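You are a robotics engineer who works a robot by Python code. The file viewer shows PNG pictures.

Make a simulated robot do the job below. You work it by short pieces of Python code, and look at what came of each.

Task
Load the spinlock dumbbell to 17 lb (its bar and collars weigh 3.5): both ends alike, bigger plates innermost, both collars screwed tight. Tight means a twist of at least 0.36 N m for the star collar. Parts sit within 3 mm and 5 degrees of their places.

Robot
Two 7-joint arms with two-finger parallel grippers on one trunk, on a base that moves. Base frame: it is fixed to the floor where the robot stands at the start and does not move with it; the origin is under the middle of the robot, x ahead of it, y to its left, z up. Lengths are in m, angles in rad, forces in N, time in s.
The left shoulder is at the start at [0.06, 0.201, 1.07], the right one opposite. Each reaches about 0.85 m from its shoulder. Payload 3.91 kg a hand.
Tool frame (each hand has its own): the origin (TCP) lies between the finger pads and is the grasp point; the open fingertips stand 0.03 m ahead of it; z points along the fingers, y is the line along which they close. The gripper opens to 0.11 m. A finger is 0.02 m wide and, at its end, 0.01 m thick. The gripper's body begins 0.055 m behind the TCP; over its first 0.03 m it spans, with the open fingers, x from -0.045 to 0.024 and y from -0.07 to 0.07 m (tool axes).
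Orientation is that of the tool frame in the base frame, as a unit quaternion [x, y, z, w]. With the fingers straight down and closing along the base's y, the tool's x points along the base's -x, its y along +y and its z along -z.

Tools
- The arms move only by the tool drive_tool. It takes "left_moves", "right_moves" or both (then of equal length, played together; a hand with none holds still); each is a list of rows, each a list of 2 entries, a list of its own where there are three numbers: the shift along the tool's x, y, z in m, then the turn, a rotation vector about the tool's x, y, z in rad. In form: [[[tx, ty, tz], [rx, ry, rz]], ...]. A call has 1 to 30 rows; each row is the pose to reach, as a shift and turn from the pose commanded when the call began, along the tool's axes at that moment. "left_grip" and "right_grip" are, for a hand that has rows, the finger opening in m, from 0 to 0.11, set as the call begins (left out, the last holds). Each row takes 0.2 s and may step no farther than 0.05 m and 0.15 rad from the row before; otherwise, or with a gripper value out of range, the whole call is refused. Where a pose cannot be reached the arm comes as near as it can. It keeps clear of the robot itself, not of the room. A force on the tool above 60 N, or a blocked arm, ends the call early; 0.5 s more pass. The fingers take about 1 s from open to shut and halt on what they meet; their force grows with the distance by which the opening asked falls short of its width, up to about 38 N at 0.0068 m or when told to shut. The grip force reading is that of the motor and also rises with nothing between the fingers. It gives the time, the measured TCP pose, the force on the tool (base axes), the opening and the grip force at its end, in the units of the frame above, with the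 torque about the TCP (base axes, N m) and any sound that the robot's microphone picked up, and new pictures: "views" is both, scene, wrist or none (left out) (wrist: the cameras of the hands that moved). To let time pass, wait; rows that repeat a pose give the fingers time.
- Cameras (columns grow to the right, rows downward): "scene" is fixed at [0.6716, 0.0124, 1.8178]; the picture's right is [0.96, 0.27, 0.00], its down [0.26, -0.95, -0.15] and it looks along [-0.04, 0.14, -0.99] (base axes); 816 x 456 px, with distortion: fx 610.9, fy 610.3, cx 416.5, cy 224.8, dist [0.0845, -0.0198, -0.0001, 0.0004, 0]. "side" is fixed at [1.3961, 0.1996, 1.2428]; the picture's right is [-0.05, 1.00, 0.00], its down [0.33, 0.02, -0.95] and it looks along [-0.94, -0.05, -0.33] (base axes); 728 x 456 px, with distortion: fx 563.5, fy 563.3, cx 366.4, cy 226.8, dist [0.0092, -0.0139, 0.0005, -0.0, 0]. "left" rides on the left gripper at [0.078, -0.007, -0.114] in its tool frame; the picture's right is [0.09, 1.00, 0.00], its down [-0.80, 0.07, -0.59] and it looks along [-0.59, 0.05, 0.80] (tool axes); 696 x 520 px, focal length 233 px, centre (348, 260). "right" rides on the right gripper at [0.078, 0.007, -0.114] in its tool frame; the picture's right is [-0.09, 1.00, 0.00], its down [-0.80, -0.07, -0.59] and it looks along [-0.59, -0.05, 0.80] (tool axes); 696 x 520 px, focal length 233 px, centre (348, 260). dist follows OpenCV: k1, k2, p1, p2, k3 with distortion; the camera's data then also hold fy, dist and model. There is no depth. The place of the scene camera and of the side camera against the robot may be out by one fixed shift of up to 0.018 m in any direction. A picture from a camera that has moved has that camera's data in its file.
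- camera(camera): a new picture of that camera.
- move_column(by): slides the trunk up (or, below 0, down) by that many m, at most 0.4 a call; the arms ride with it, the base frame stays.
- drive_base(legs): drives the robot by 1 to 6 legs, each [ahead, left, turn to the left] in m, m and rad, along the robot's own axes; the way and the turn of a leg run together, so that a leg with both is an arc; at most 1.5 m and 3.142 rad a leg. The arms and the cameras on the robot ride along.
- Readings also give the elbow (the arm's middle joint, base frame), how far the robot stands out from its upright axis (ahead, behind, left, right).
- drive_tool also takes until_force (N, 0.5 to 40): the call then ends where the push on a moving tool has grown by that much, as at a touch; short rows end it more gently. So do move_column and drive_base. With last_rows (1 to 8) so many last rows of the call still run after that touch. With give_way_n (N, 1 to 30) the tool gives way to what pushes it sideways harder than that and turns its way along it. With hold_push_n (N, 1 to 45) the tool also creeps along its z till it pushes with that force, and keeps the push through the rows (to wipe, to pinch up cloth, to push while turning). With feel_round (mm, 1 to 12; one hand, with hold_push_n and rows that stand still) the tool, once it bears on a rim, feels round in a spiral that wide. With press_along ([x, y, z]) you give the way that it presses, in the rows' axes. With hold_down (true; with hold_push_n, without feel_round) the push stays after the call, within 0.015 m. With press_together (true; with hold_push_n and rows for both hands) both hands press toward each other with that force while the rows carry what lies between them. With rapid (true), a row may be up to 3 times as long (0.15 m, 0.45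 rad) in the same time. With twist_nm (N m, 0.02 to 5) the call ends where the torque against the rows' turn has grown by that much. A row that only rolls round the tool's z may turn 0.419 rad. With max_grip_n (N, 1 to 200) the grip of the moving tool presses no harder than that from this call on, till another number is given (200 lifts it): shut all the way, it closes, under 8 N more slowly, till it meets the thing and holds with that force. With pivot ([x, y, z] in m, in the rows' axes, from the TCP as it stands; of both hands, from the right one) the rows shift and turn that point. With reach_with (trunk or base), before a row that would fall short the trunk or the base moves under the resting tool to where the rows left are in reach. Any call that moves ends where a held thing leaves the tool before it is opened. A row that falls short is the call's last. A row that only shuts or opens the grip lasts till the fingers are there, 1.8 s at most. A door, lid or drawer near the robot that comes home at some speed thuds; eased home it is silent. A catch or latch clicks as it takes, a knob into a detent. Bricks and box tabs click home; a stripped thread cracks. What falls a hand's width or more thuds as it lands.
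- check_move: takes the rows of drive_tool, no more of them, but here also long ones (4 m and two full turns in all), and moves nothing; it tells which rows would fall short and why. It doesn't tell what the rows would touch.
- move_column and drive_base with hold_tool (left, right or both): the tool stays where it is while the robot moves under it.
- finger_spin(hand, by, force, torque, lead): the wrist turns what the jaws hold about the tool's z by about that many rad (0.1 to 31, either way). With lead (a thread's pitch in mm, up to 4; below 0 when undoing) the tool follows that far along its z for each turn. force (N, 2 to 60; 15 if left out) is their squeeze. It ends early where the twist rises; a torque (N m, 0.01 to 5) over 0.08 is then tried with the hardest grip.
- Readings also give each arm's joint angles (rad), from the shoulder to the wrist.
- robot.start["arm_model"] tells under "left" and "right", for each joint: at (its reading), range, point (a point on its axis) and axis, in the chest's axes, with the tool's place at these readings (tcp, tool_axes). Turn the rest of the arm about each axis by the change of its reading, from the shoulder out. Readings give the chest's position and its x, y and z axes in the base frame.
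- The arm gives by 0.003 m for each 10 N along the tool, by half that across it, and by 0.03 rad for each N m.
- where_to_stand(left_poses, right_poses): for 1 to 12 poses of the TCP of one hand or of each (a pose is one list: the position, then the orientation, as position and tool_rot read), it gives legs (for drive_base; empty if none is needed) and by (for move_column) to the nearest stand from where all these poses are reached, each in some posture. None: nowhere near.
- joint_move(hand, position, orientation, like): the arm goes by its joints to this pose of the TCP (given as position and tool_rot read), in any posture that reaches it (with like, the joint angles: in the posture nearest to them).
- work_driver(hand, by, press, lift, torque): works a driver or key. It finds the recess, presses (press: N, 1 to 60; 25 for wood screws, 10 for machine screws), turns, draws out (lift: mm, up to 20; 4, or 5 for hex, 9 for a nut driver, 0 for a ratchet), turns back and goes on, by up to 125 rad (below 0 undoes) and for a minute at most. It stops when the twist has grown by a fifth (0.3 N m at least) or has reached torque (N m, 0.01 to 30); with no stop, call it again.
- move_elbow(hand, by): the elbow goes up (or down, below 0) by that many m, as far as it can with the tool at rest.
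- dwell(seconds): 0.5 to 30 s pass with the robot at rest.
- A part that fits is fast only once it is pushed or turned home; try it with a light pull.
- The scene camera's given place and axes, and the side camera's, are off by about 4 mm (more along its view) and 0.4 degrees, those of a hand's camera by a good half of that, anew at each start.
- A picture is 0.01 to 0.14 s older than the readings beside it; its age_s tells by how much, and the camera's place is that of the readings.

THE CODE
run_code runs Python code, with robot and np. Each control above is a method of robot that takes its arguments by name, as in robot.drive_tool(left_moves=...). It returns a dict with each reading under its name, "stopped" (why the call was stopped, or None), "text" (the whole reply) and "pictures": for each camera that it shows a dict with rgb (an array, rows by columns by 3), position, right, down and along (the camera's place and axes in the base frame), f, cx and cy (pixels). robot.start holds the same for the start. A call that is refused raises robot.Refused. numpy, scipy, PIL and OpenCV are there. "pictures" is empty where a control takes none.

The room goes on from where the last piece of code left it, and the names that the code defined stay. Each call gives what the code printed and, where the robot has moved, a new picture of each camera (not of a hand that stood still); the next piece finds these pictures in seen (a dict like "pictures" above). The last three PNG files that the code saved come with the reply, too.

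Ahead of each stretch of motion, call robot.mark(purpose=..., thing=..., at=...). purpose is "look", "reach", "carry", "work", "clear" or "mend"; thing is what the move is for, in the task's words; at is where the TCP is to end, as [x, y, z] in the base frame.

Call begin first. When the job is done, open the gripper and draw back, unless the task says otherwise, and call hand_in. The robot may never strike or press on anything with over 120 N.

Request:
begin()

```text
The code runs in /workdir/runs/start0.
t: 0.0
left_position: [0.3829, 0.2226, 1.1377]
left_tool_rot: [-0.001, 1.0, 0.001, 0.001]
left_wrist_force: [-0.5, 0.5, 1.0]
left_ft_torque: [0.01, 0.01, 0.0]
left_finger_gap: 0.1101
left_grip_force: 0.0
left_joint angles: [-0.178, 0.096, 0.012, 1.721, -0.344, 1.405, 0.262]
left_elbow: [0.0898, 0.3104, 1.388]
right_position: [0.3661, -0.0826, 1.1556]
right_tool_rot: [0.0, 1.0, 0.001, 0.001]
right_wrist_force: [0.0, -0.9, 0.5]
right_ft_torque: [-0.01, 0.03, -0.01]
right_finger_gap: 0.1098
right_grip_force: 0.0
right_joint angles: [-0.642, 0.258, -0.042, 1.644, -0.279, 1.454, 0.665]
right_elbow: [0.13, -0.2656, 1.3954]
trunk travel left (down, up): [-0.514, 0.076]
robot x, y, heading: [0.0011, -0.0004, 0.003]
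stands out: [0.428, 0.288, 0.37, 0.346]
chest position: [-0.0053, -0.0073, 1.072]
chest axes: [[1.0, 0.0, 0.0053], [0.0, 1.0, 0.0063], [-0.0053, -0.0063, 1.0]]
at 0 s; pictures: scene, right, left, side
```

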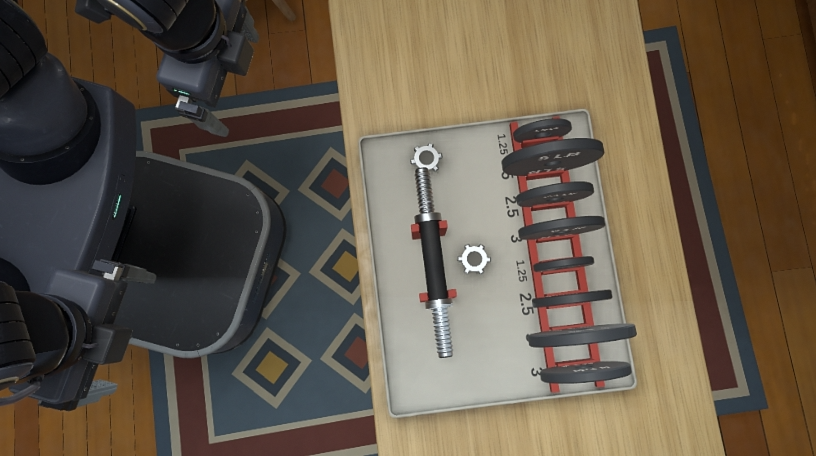

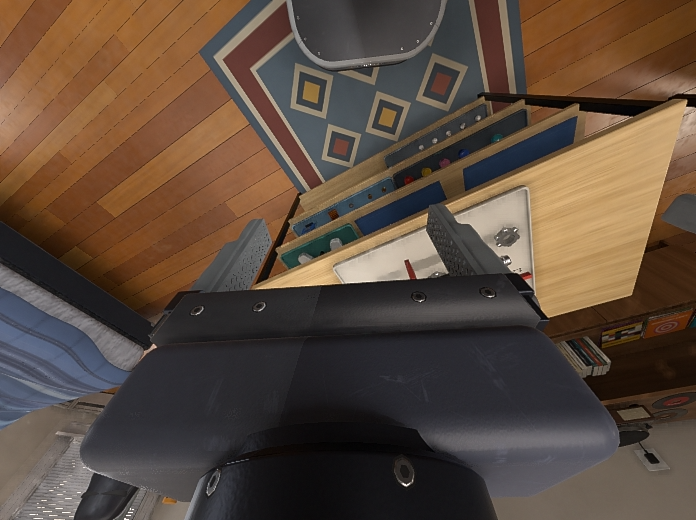

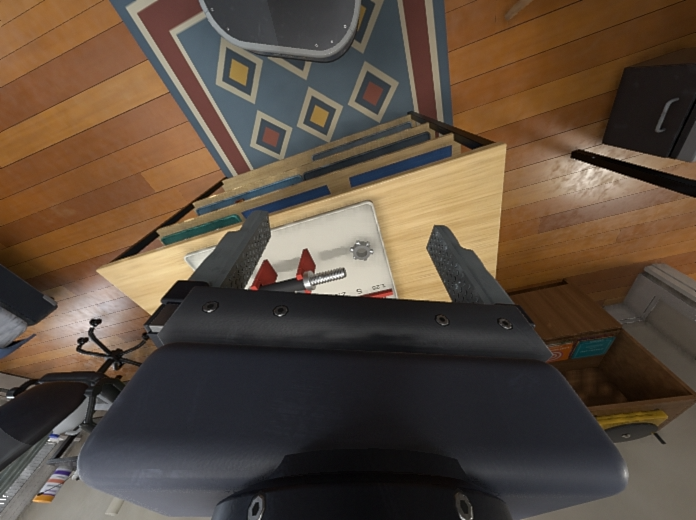

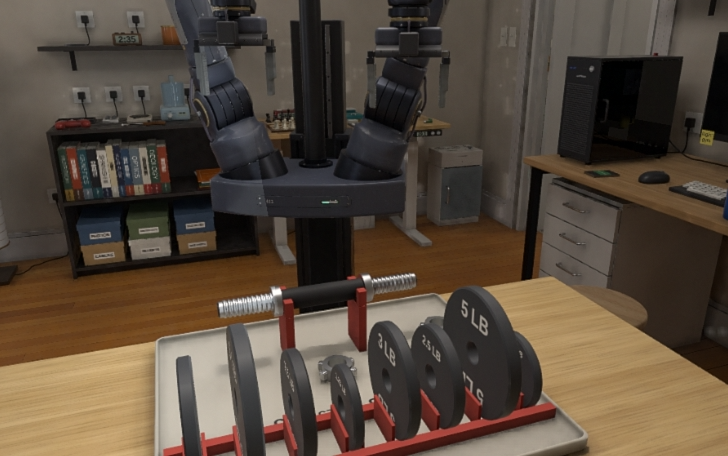

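```python
import cv2, json
from PIL import Image
S=robot.start
print(S.keys())
for k,p in S['pictures'].items():
    print(k,{a:(b if a!='rgb' else b.shape) for a,b in p.items()})
print(S['arm_model'])
def crop(p,x0,y0,x1,y1,s,name):
    im=Image.fromarray(p['rgb'] if isinstance(p,dict) else p).crop((x0,y0,x1,y1)).resize((int((x1-x0)*s),int((y1-y0)*s)),Image.BICUBIC)
    im.save(name)
crop(S['pictures']['scene'],350,100,650,430,4,'a.png')
crop(S['pictures']['side'],140,260,600,456,3,'b.png')
```

```text
dict_keys(['stopped', 'text', 't', 'left_position', 'left_tool_rot', 'left_wrist_force', 'left_ft_torque', 'left_finger_gap', 'left_grip_force', 'left_joint angles', 'left_elbow', 'right_position', 'right_tool_rot', 'right_wrist_force', 'right_ft_torque', 'right_finger_gap', 'right_grip_force', 'right_joint angles', 'right_elbow', 'trunk travel left (down, up)', 'robot x, y, heading', 'stands out', 'chest position', 'chest axes', 'pictures', 'arm_model'])
scene {'position': array([0.6716, 0.0124, 1.8178]), 'right': array([0.9638, 0.2666, 0.    ]), 'down': array([ 0.2636, -0.9529, -0.1498]), 'along': array([-0.0399,  0.1444, -0.9887]), 'f': 610.9, 'cx': 416.5, 'cy': 224.8, 'fy': 610.3, 'dist': array([ 0.0845, -0.0198, -0.0001,  0.0004,  0.    ]), 'model': 'radial', 'age_s': 0.024, 'rgb': (456, 816, 3)}
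right {'position': array([ 0.289 , -0.0748,  1.27  ]), 'right': array([0.0894, 0.996 , 0.0013]), 'down': array([ 0.8013, -0.0727,  0.5938]), 'along': array([ 0.5916, -0.052 , -0.8046]), 'f': 232.8, 'cx': 348.0, 'cy': 260.0, 'age_s': 0.051, 'rgb': (520, 696, 3)}
left {'position': array([0.3047, 0.2173, 1.2496]), 'right': array([-0.0879,  0.9961,  0.0034]), 'down': array([0.8002, 0.0686, 0.5959]), 'along': array([ 0.5933,  0.0552, -0.8031]), 'f': 232.8, 'cx': 348.0, 'cy': 260.0, 'age_s': 0.031, 'rgb': (520, 696, 3)}
side {'position': array([1.3961, 0.1996, 1.2428]), 'right': array([-0.0513,  0.9987,  0.    ]), 'down': array([ 0.3265,  0.0168, -0.9451]), 'along': array([-0.9438, -0.0485, -0.3269]), 'f': 563.5, 'cx': 366.4, 'cy': 226.8, 'fy': 563.3, 'dist': array([ 0.0092, -0.0139,  0.0005, -0.    ,  0.    ]), 'model': 'radial', 'age_s': 0.039, 'rgb': (456, 728, 3)}
{'left': {'at': [-0.17767, 0.09687, 0.01204, 1.72142, -0.344, 1.40516, 0.26197], 'range': [[-2.25147, 2.25147], [-1.46608, 2.05949], [-2.56563, 2.56563], [0.03491, 2.6529], [-2.86234, 2.86234], [-2.00713, 2.00713], [-3.00197, 3.00197]], 'point': [[0.0649, 0.152, -0.1552], [0.0657, 0.2082, -0.0044], [0.0758, 0.2418, 0.0907], [0.0995, 0.3201, 0.3127], [0.1945, 0.2945, 0.2957], [0.3963, 0.2399, 0.2594], [0.3957, 0.2392, 0.1894]], 'axis': [[0.005, 0.3489, 0.9372], [0.1749, 0.9224, -0.3443], [-0.1002, -0.3312, -0.9382], [0.1867, 0.92, -0.3447], [-0.9512, 0.257, 0.1708], [0.2586, 0.9659, -0.0131], [0.0092, 0.0111, 0.9999]], 'slides': [False, False, False, False, False, False, False], 'tcp': [0.3944, 0.2377, 0.0544], 'tool_axes': [[-1.0, -0.0003, 0.0092], [-0.0004, 0.9999, -0.0111], [-0.0092, -0.0111, -0.9999]]}, 'right': {'at': [-0.6428, 0.25761, -0.04154, 1.64497, -0.27978, 1.45403, 0.66514], 'range': [[-2.25147, 2.25147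], [-1.46608, 2.05949], [-2.56563, 2.56563], [0.03491, 2.6529], [-2.86234, 2.86234], [-2.00713, 2.00713], [-3.00197, 3.00197]], 'point': [[0.0649, -0.1404, -0.1534], [0.0657, -0.1946, -0.0019], [0.0869, -0.2131, 0.0956], [0.1364, -0.2561, 0.3229], [0.2143, -0.1951, 0.3098], [0.3798, -0.0653, 0.282], [0.3792, -0.0662, 0.212]], 'axis': [[-0.005, 0.3369, -0.9415], [-0.5979, 0.7537, 0.2729], [0.2091, -0.182, 0.9608], [-0.5653, 0.7792, 0.2706], [0.7803, 0.6115, -0.131], [-0.6172, 0.7868, -0.0033], [-0.0095, -0.0117, -0.9999]], 'slides': [False, False, False, False, False, False, False], 'tcp': [0.3779, -0.0677, 0.077], 'tool_axes': [[-1.0, 0.0001, 0.0095], [0.0, 0.9999, -0.0117], [-0.0095, -0.0117, -0.9999]]}}
at 0 s; pictures: a.png, b.png
```

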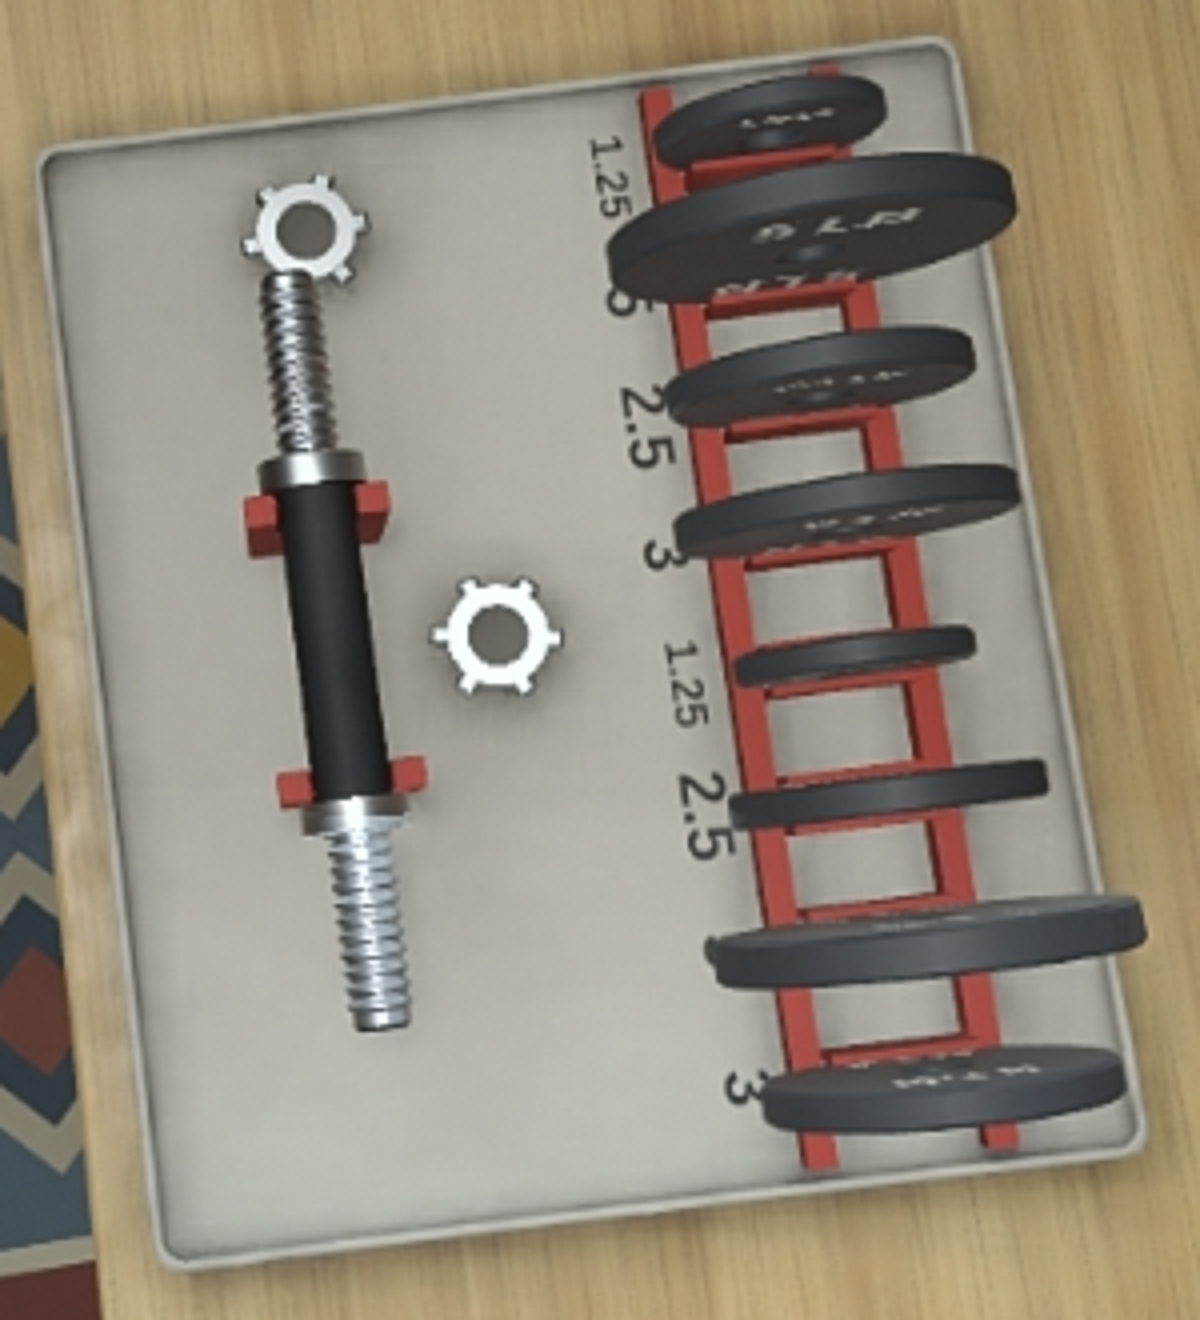

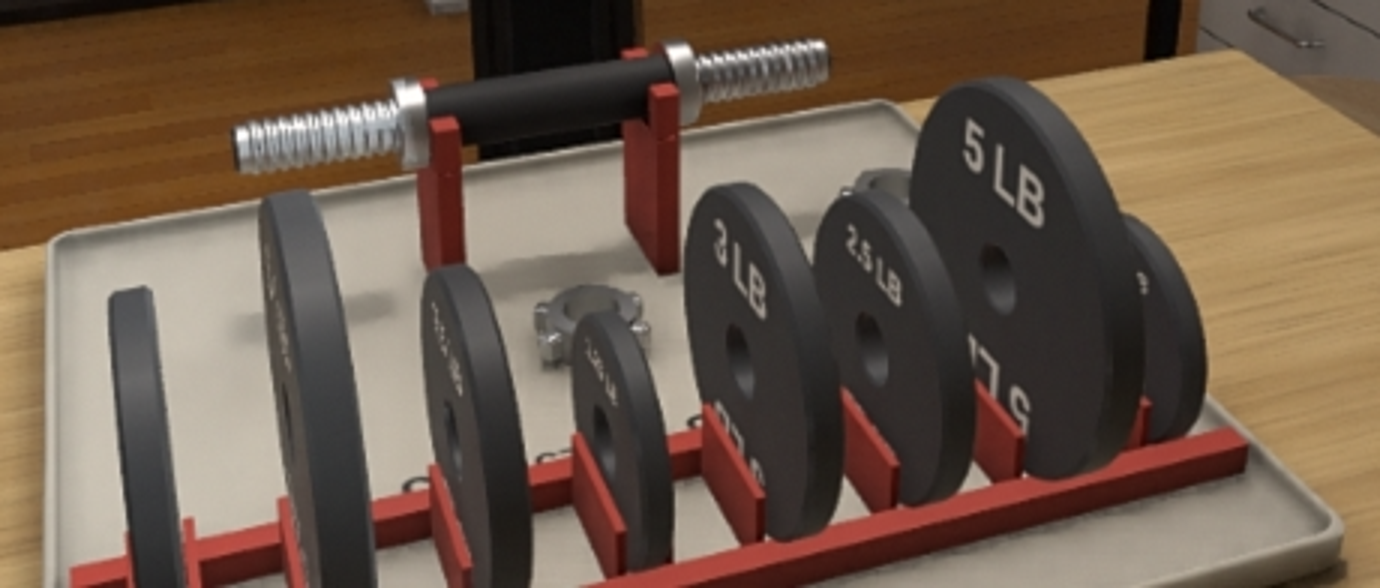

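```python
from scipy.spatial.transform import Rotation as Rot
from scipy.optimize import least_squares
np.set_printoptions(precision=4,suppress=True,linewidth=160)
def Kof(p):
    return np.array([[p['f'],0,p['cx']],[0,p.get('fy',p['f']),p['cy']],[0,0,1.]]), np.array(p.get('dist',np.zeros(5)),float)
def Rof(p): return np.array([p['right'],p['down'],p['along']],float)
def proj(p,X):
    X=np.atleast_2d(np.array(X,float)); K,d=Kof(p)
    Xc=(X-p['position'])@Rof(p).T
    uv,_=cv2.projectPoints(Xc.reshape(-1,1,3),np.zeros(3),np.zeros(3),K,d)
    return uv.reshape(-1,2)
def ray(p,uv):
    K,d=Kof(p)
    n=cv2.undistortPoints(np.array(uv,float).reshape(1,1,2),K,d).ravel()
    v=Rof(p).T@np.array([n[0],n[1],1]); return np.array(p['position'],float),v/np.linalg.norm(v)
def onz(p,uv,z):
    o,v=ray(p,uv); return o+v*(z-o[2])/v[2]
def tri(*obs):
    A=np.zeros((3,3));b=np.zeros(3);rs=[]
    for p,uv in obs:
        o,v=ray(p,uv);M=np.eye(3)-np.outer(v,v);A+=M;b+=M@o;rs.append((o,M))
    X=np.linalg.solve(A,b)
    return X,[round(float(np.linalg.norm(M@(X-o))),4) for o,M in rs]
def avgpic(cam,n=6):
    ps=[robot.camera(camera=cam)['pictures'][cam] for i in range(n)]
    p=dict(ps[-1]); p['rgb']=np.mean([q['rgb'].astype(float) for q in ps],0).round().astype(np.uint8); return p
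sc0=avgpic('scene'); sd0=avgpic('side'); L0=avgpic('left'); R0=avgpic('right')
print(np.abs(sc0['rgb'].astype(float)-S['pictures']['scene']['rgb']).mean())
def crop(p,x0,y0,x1,y1,s,name,pts=None,grid=10,gamma=1.0,lines=None):
    rgb=p['rgb'] if isinstance(p,dict) else p
    rgb=(255*(rgb/255.)**gamma).astype(np.uint8)
    M=np.array([[s,0,-x0*s],[0,s,-y0*s]],float)
    im=cv2.warpAffine(rgb,M,(int((x1-x0)*s),int((y1-y0)*s)),flags=cv2.INTER_CUBIC)
    if grid:
        for x in range(int(np.ceil(x0/grid))*grid,int(x1),grid):
            cv2.line(im,(int((x-x0)*s),0),(int((x-x0)*s),8),(255,255,0),1); cv2.putText(im,str(x),(int((x-x0)*s)-10,20),0,0.35,(255,255,0),1)
        for y in range(int(np.ceil(y0/grid))*grid,int(y1),grid):
            cv2.line(im,(0,int((y-y0)*s)),(8,int((y-y0)*s)),(255,255,0),1); cv2.putText(im,str(y),(10,int((y-y0)*s)+4),0,0.35,(255,255,0),1)
    if pts is not None:
        for u,v in pts:
            if abs(u)<5000 and abs(v)<5000: cv2.circle(im,(int(round((u-x0)*s)),int(round((v-y0)*s))),2,(0,255,0),-1)
    if lines is not None:
        for l in lines:
            q=((np.array(l)-[x0,y0])*s*16).round().astype(np.int32)
            cv2.polylines(im,[q],False,(0,255,0),1,cv2.LINE_AA,4)
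    if name: Image.fromarray(im).save(name)
    return im
crop(sc0,395,135,505,245,10,'a.png')
crop(sc0,400,260,510,370,10,'b.png')
crop(sd0,205,260,450,395,6,'c.png')
```

```text
0.6196035431716547
at 0 s; pictures: a.png, b.png, c.png
```

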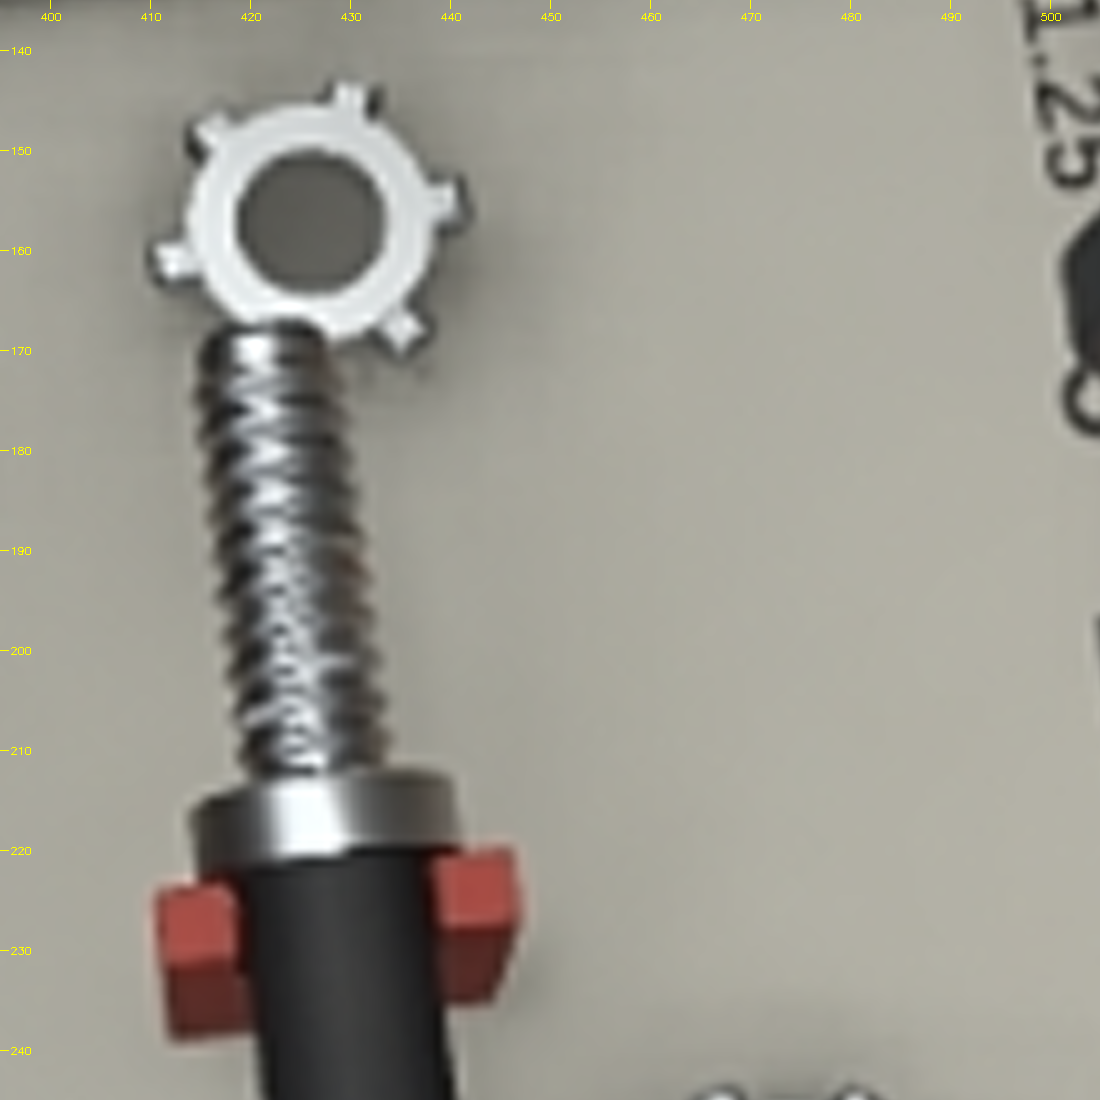

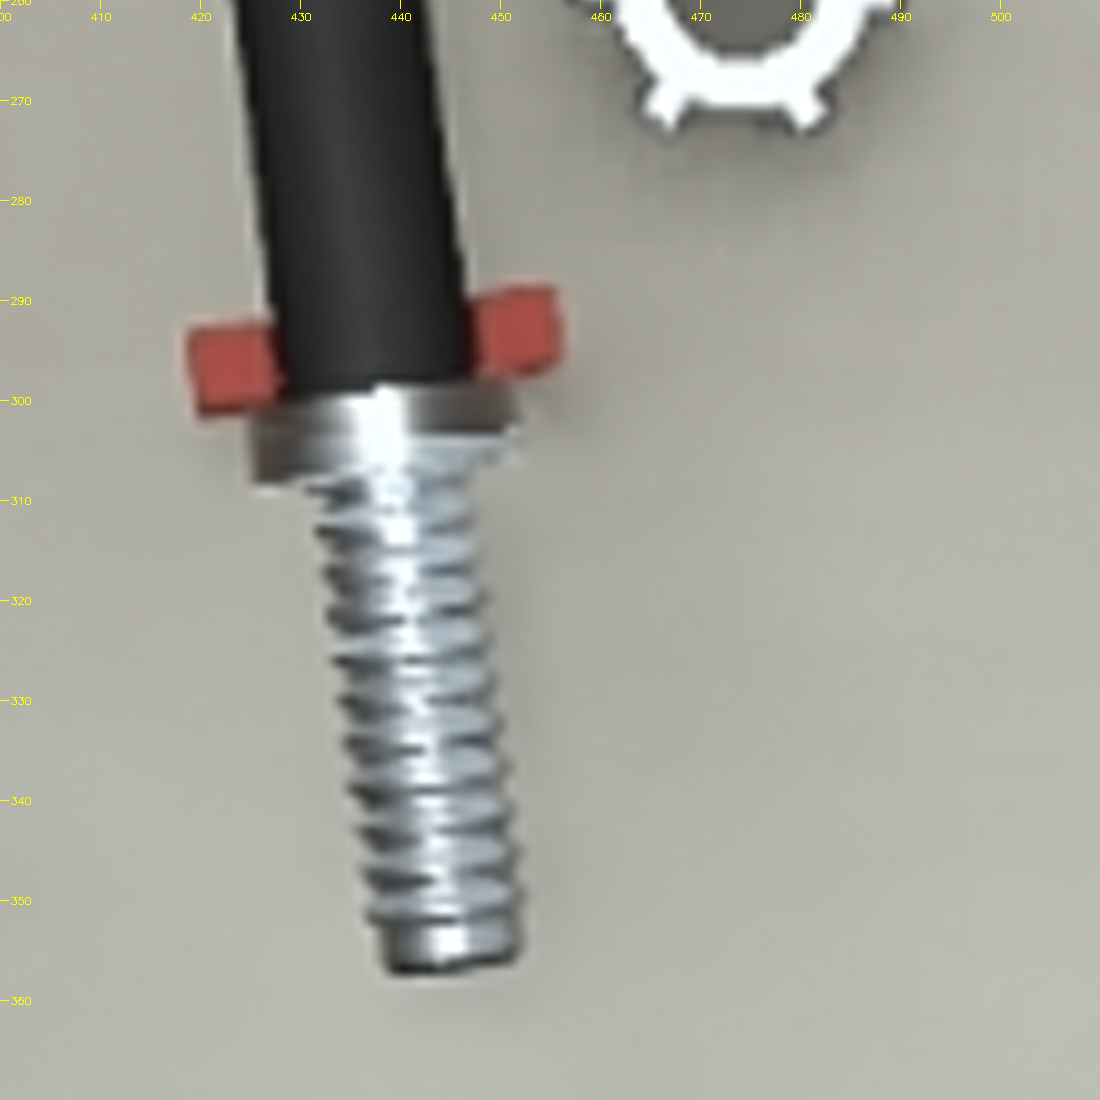

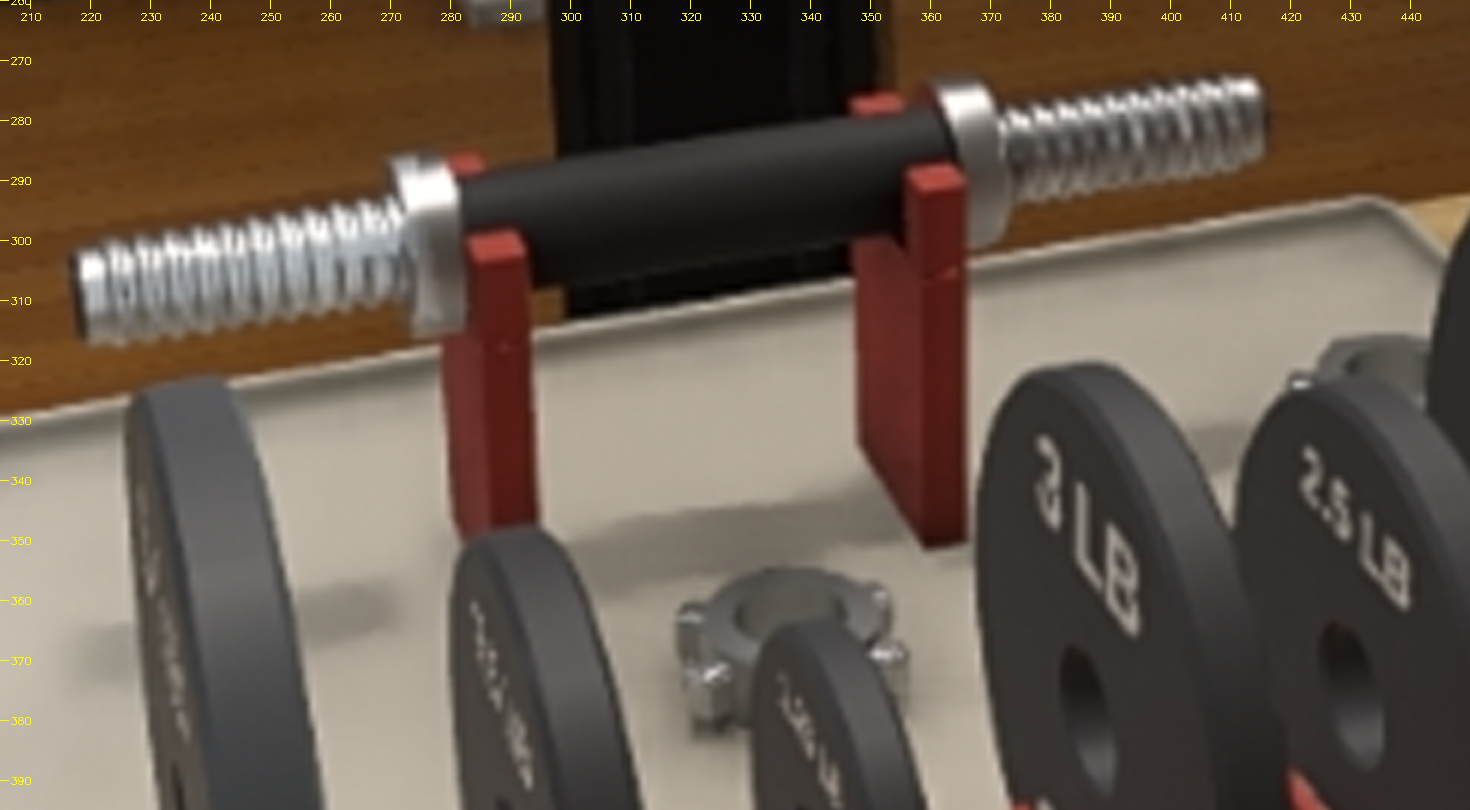

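```python
pts={'endR':((445,356.5),(217.5,309.3)),'endL':((421.3,167.8),(415.3,279.8)),
'postRfar':((451.5,293),(287.7,300.3)),'postLfar':((442.5,223.7),(360.7,289.2)),
'postLnear':((414.6,227.3),(351,277)),'postRnear':((423.3,296.8),(281,286.8)),
'col2':((474,258.3),(336.6,361.3))}
for k,(a,b) in pts.items(): print(k,*tri((sc0,a),(sd0,b)))
crop(sc0,490,105,620,250,8,'a.png',gamma=0.7)
crop(sc0,510,245,650,400,8,'b.png',gamma=0.7)
crop(sd0,145,275,600,456,3.4,'c.png',gamma=0.7,grid=20)
```

```text
endR [ 0.728  -0.0329  0.8908] [0.0018, 0.0018]
endL [0.6176 0.2348 0.8904] [0.0015, 0.0015]
postRfar [0.7128 0.0594 0.899 ] [0.0017, 0.0017]
postLfar [0.6725 0.1565 0.899 ] [0.0022, 0.0022]
postLnear [0.6331 0.1398 0.8998] [0.0022, 0.0022]
postRnear [0.6737 0.0427 0.9004] [0.0017, 0.0017]
col2 [0.7371 0.1274 0.8215] [0.0021, 0.0021]
at 0 s; pictures: a.png, b.png, c.png
```

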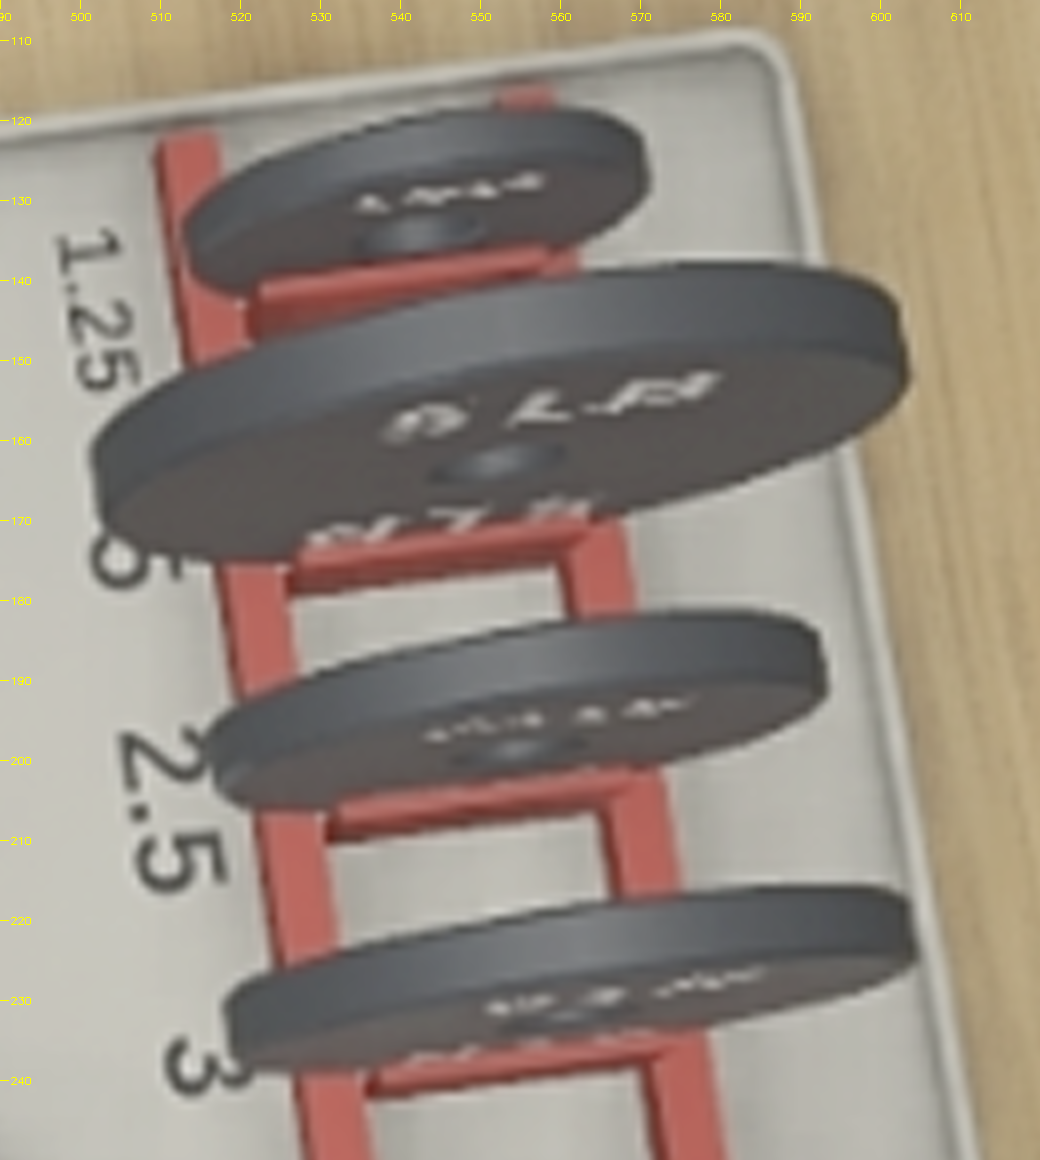

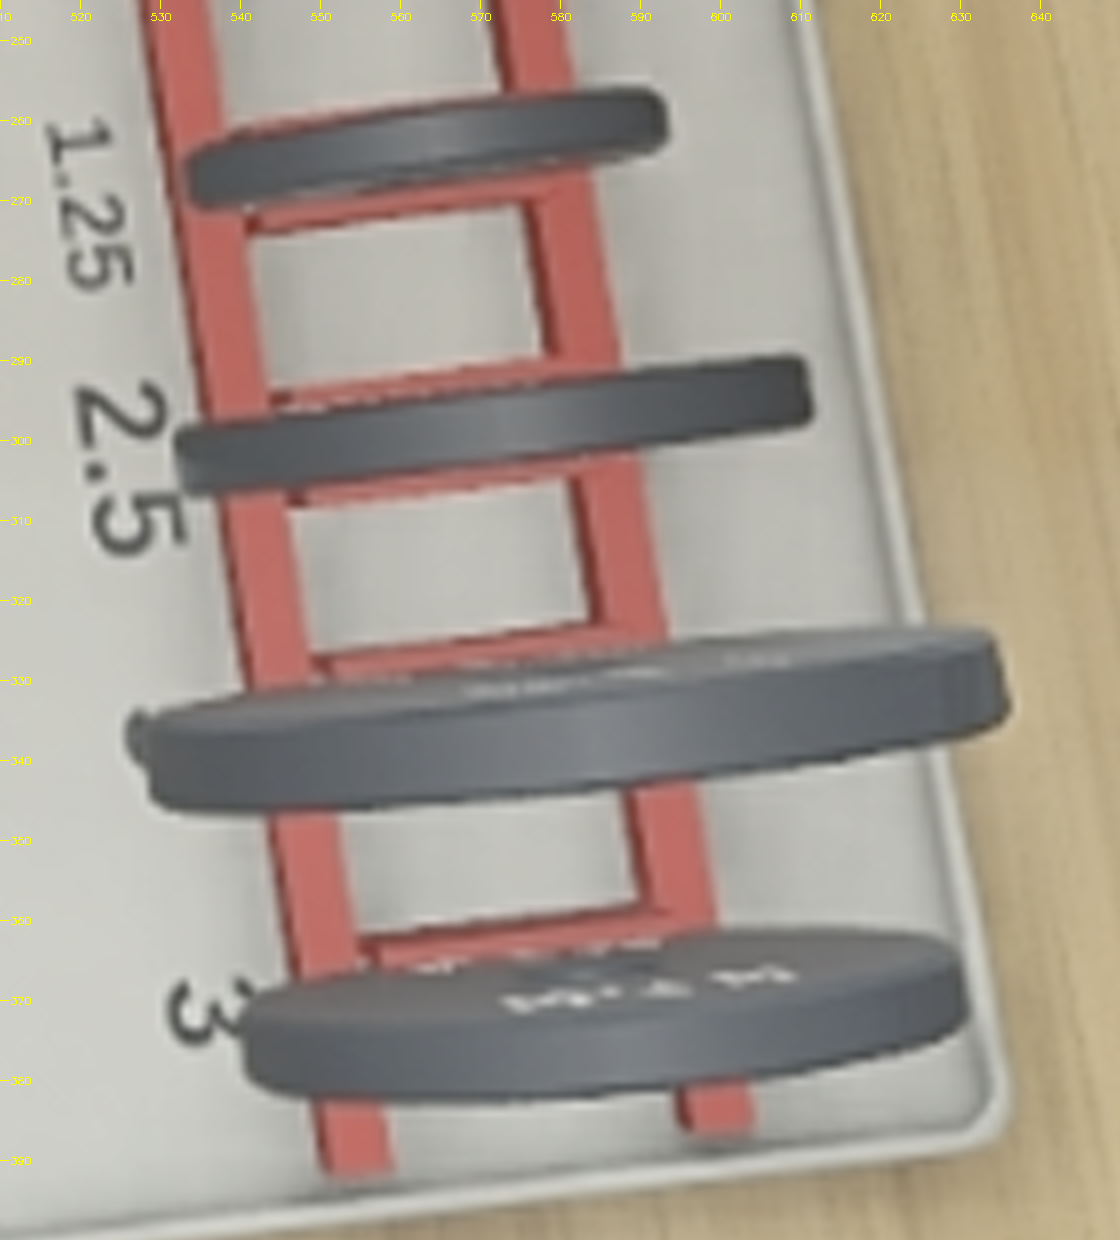

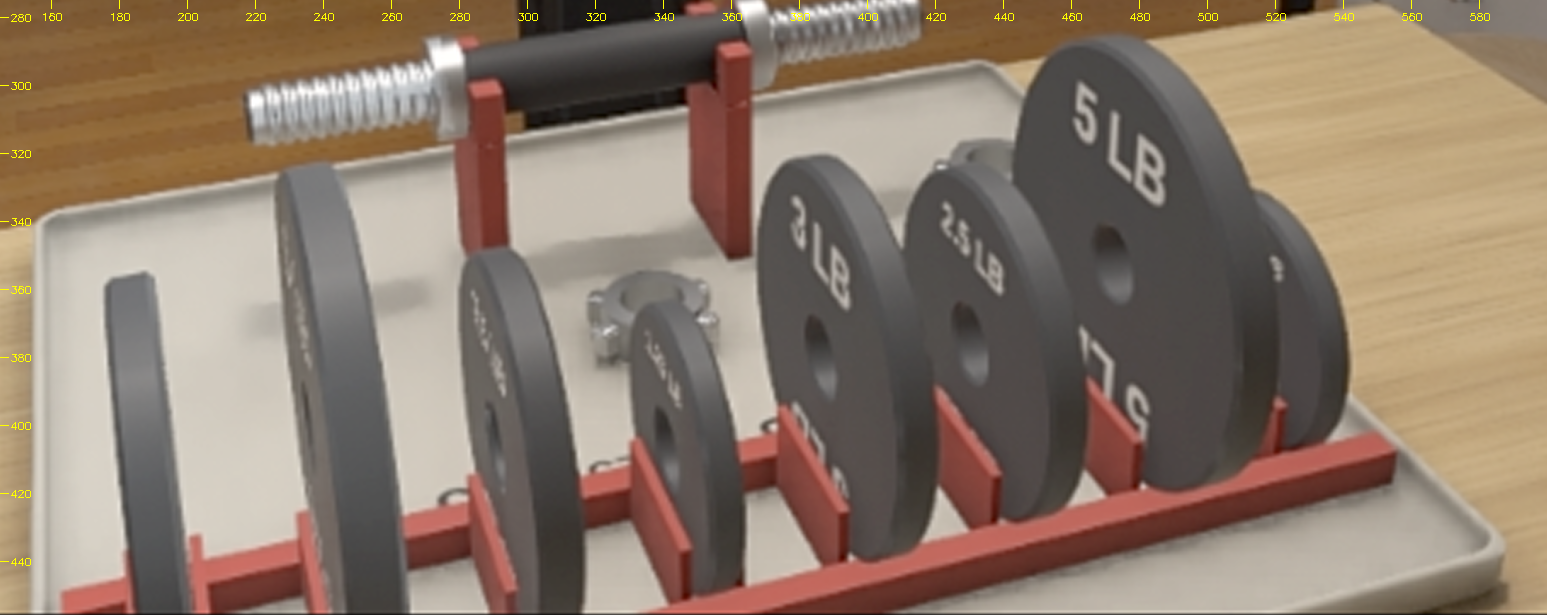

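```python
P={k:tri((sc0,a),(sd0,b))[0] for k,(a,b) in pts.items()}
P['col1']=onz(sc0,(426.1,157.1),0.8215)
print(P['col1'])
a=crop(L0,230,190,410,310,6,None,pts=proj(L0,list(P.values())))
b=crop(R0,370,175,550,295,6,None,pts=proj(R0,list(P.values())))
Image.fromarray(np.vstack([a,b])).save('a.png')
def tips(st,h):
    p=np.array(st[h+'_position']);R=Rot.from_quat(st[h+'_tool_rot']).as_matrix();g=st[h+'_finger_gap']/2
    return [p+R@np.array([x,s*(g+t),0.03]) for s in(-1,1) for x in (-.01,.01) for t in (0,0.01)]
T=tips(S,'left')+tips(S,'right')
crop(sd0,180,20,470,125,5,'b.png',pts=proj(sd0,T),gamma=0.6)
a=crop(sc0,150,70,250,170,6,None,pts=proj(sc0,T),gamma=0.6)
b=crop(sc0,80,230,180,330,6,None,pts=proj(sc0,T),gamma=0.6)
c=crop(sc0,50,340,150,440,6,None,pts=proj(sc0,T),gamma=0.6)
Image.fromarray(np.hstack([a,b,c])).save('c.png')
```

```text
[0.6163 0.2729 0.8215]
at 0 s; pictures: a.png, b.png, c.png
```

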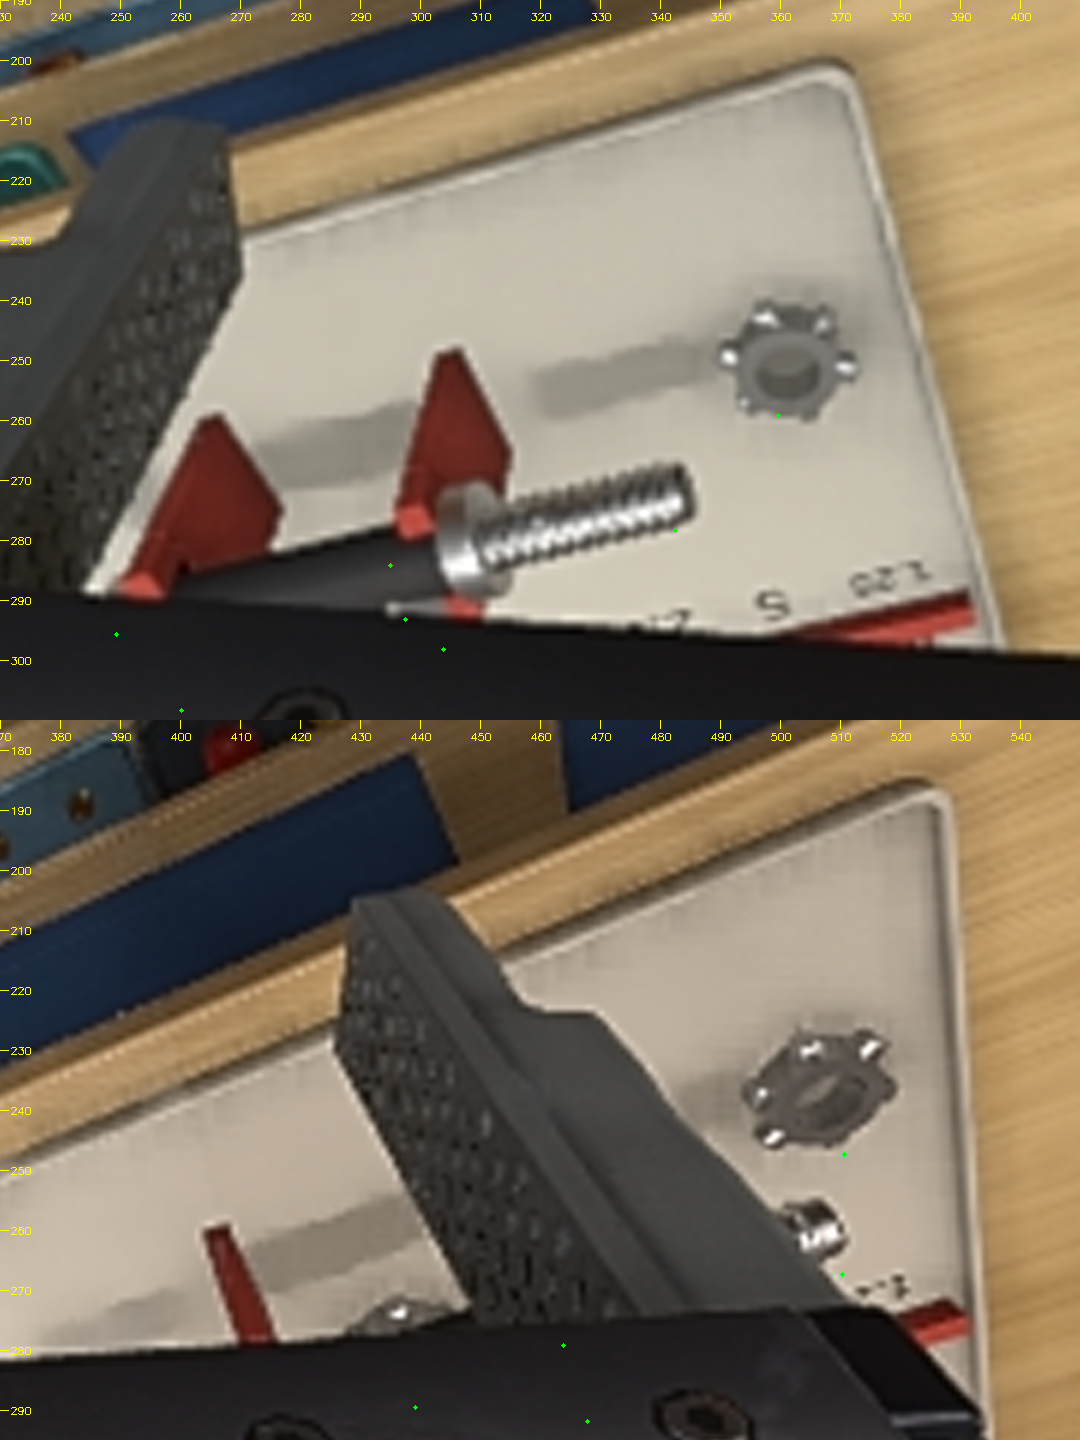

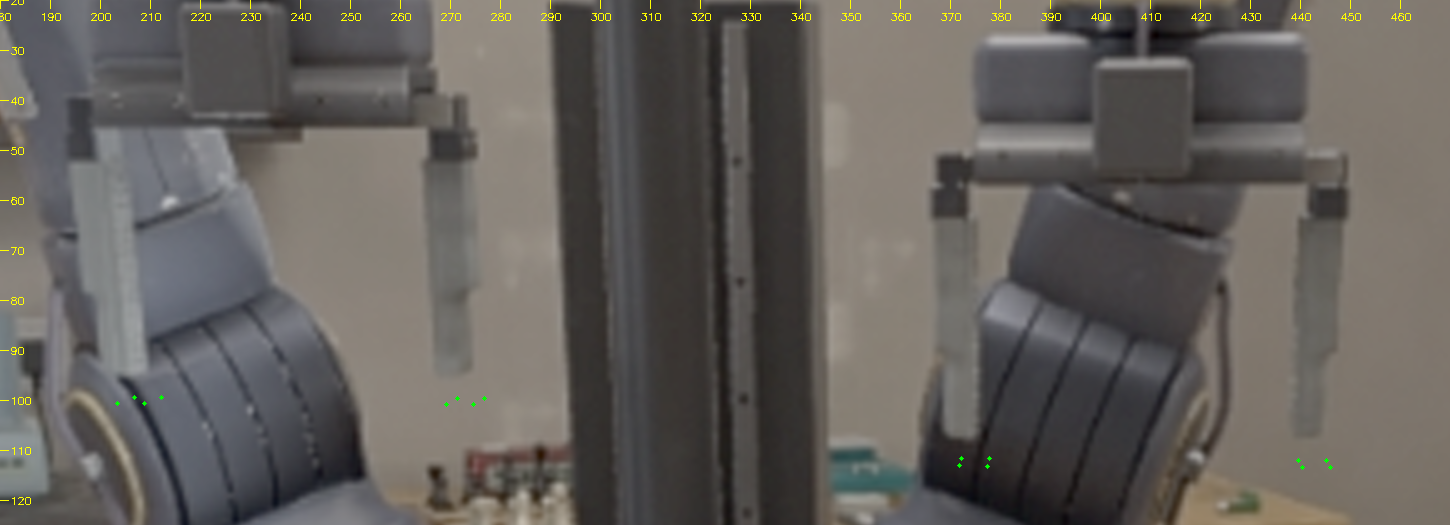

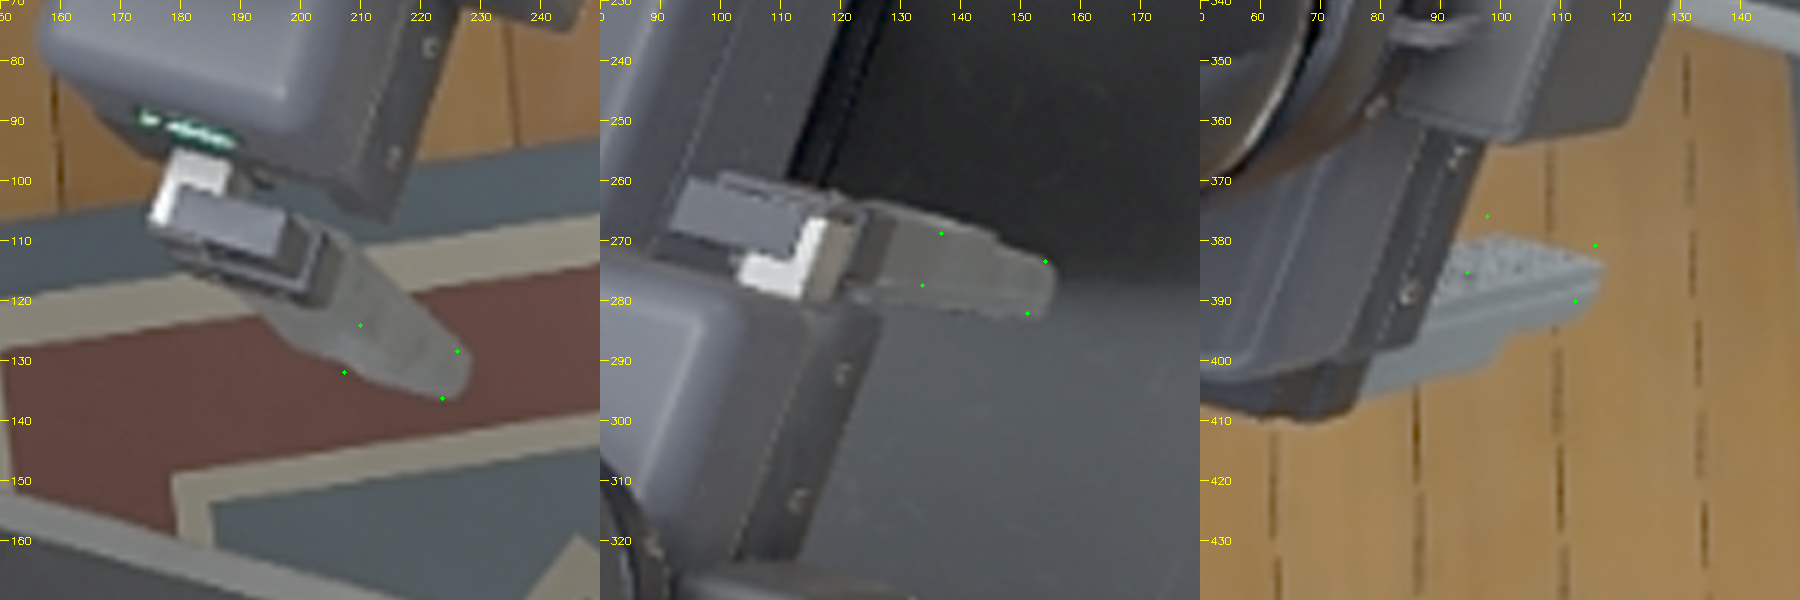

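```python
a=crop(L0,195,35,415,165,5,None)
b=crop(R0,270,45,490,175,5,None)
Image.fromarray(np.vstack([a,b])).save('a.png')
crop(sc0,220,135,400,425,4.5,'b.png')
a=crop(L0,170,190,530,320,4,None,pts=proj(L0,tips(S,'left')),gamma=.7)
b=crop(R0,180,175,540,305,4,None,pts=proj(R0,tips(S,'right')),gamma=.7)
Image.fromarray(np.vstack([a,b])).save('c.png')
```

```text
at 0 s; pictures: a.png, b.png, c.png
```

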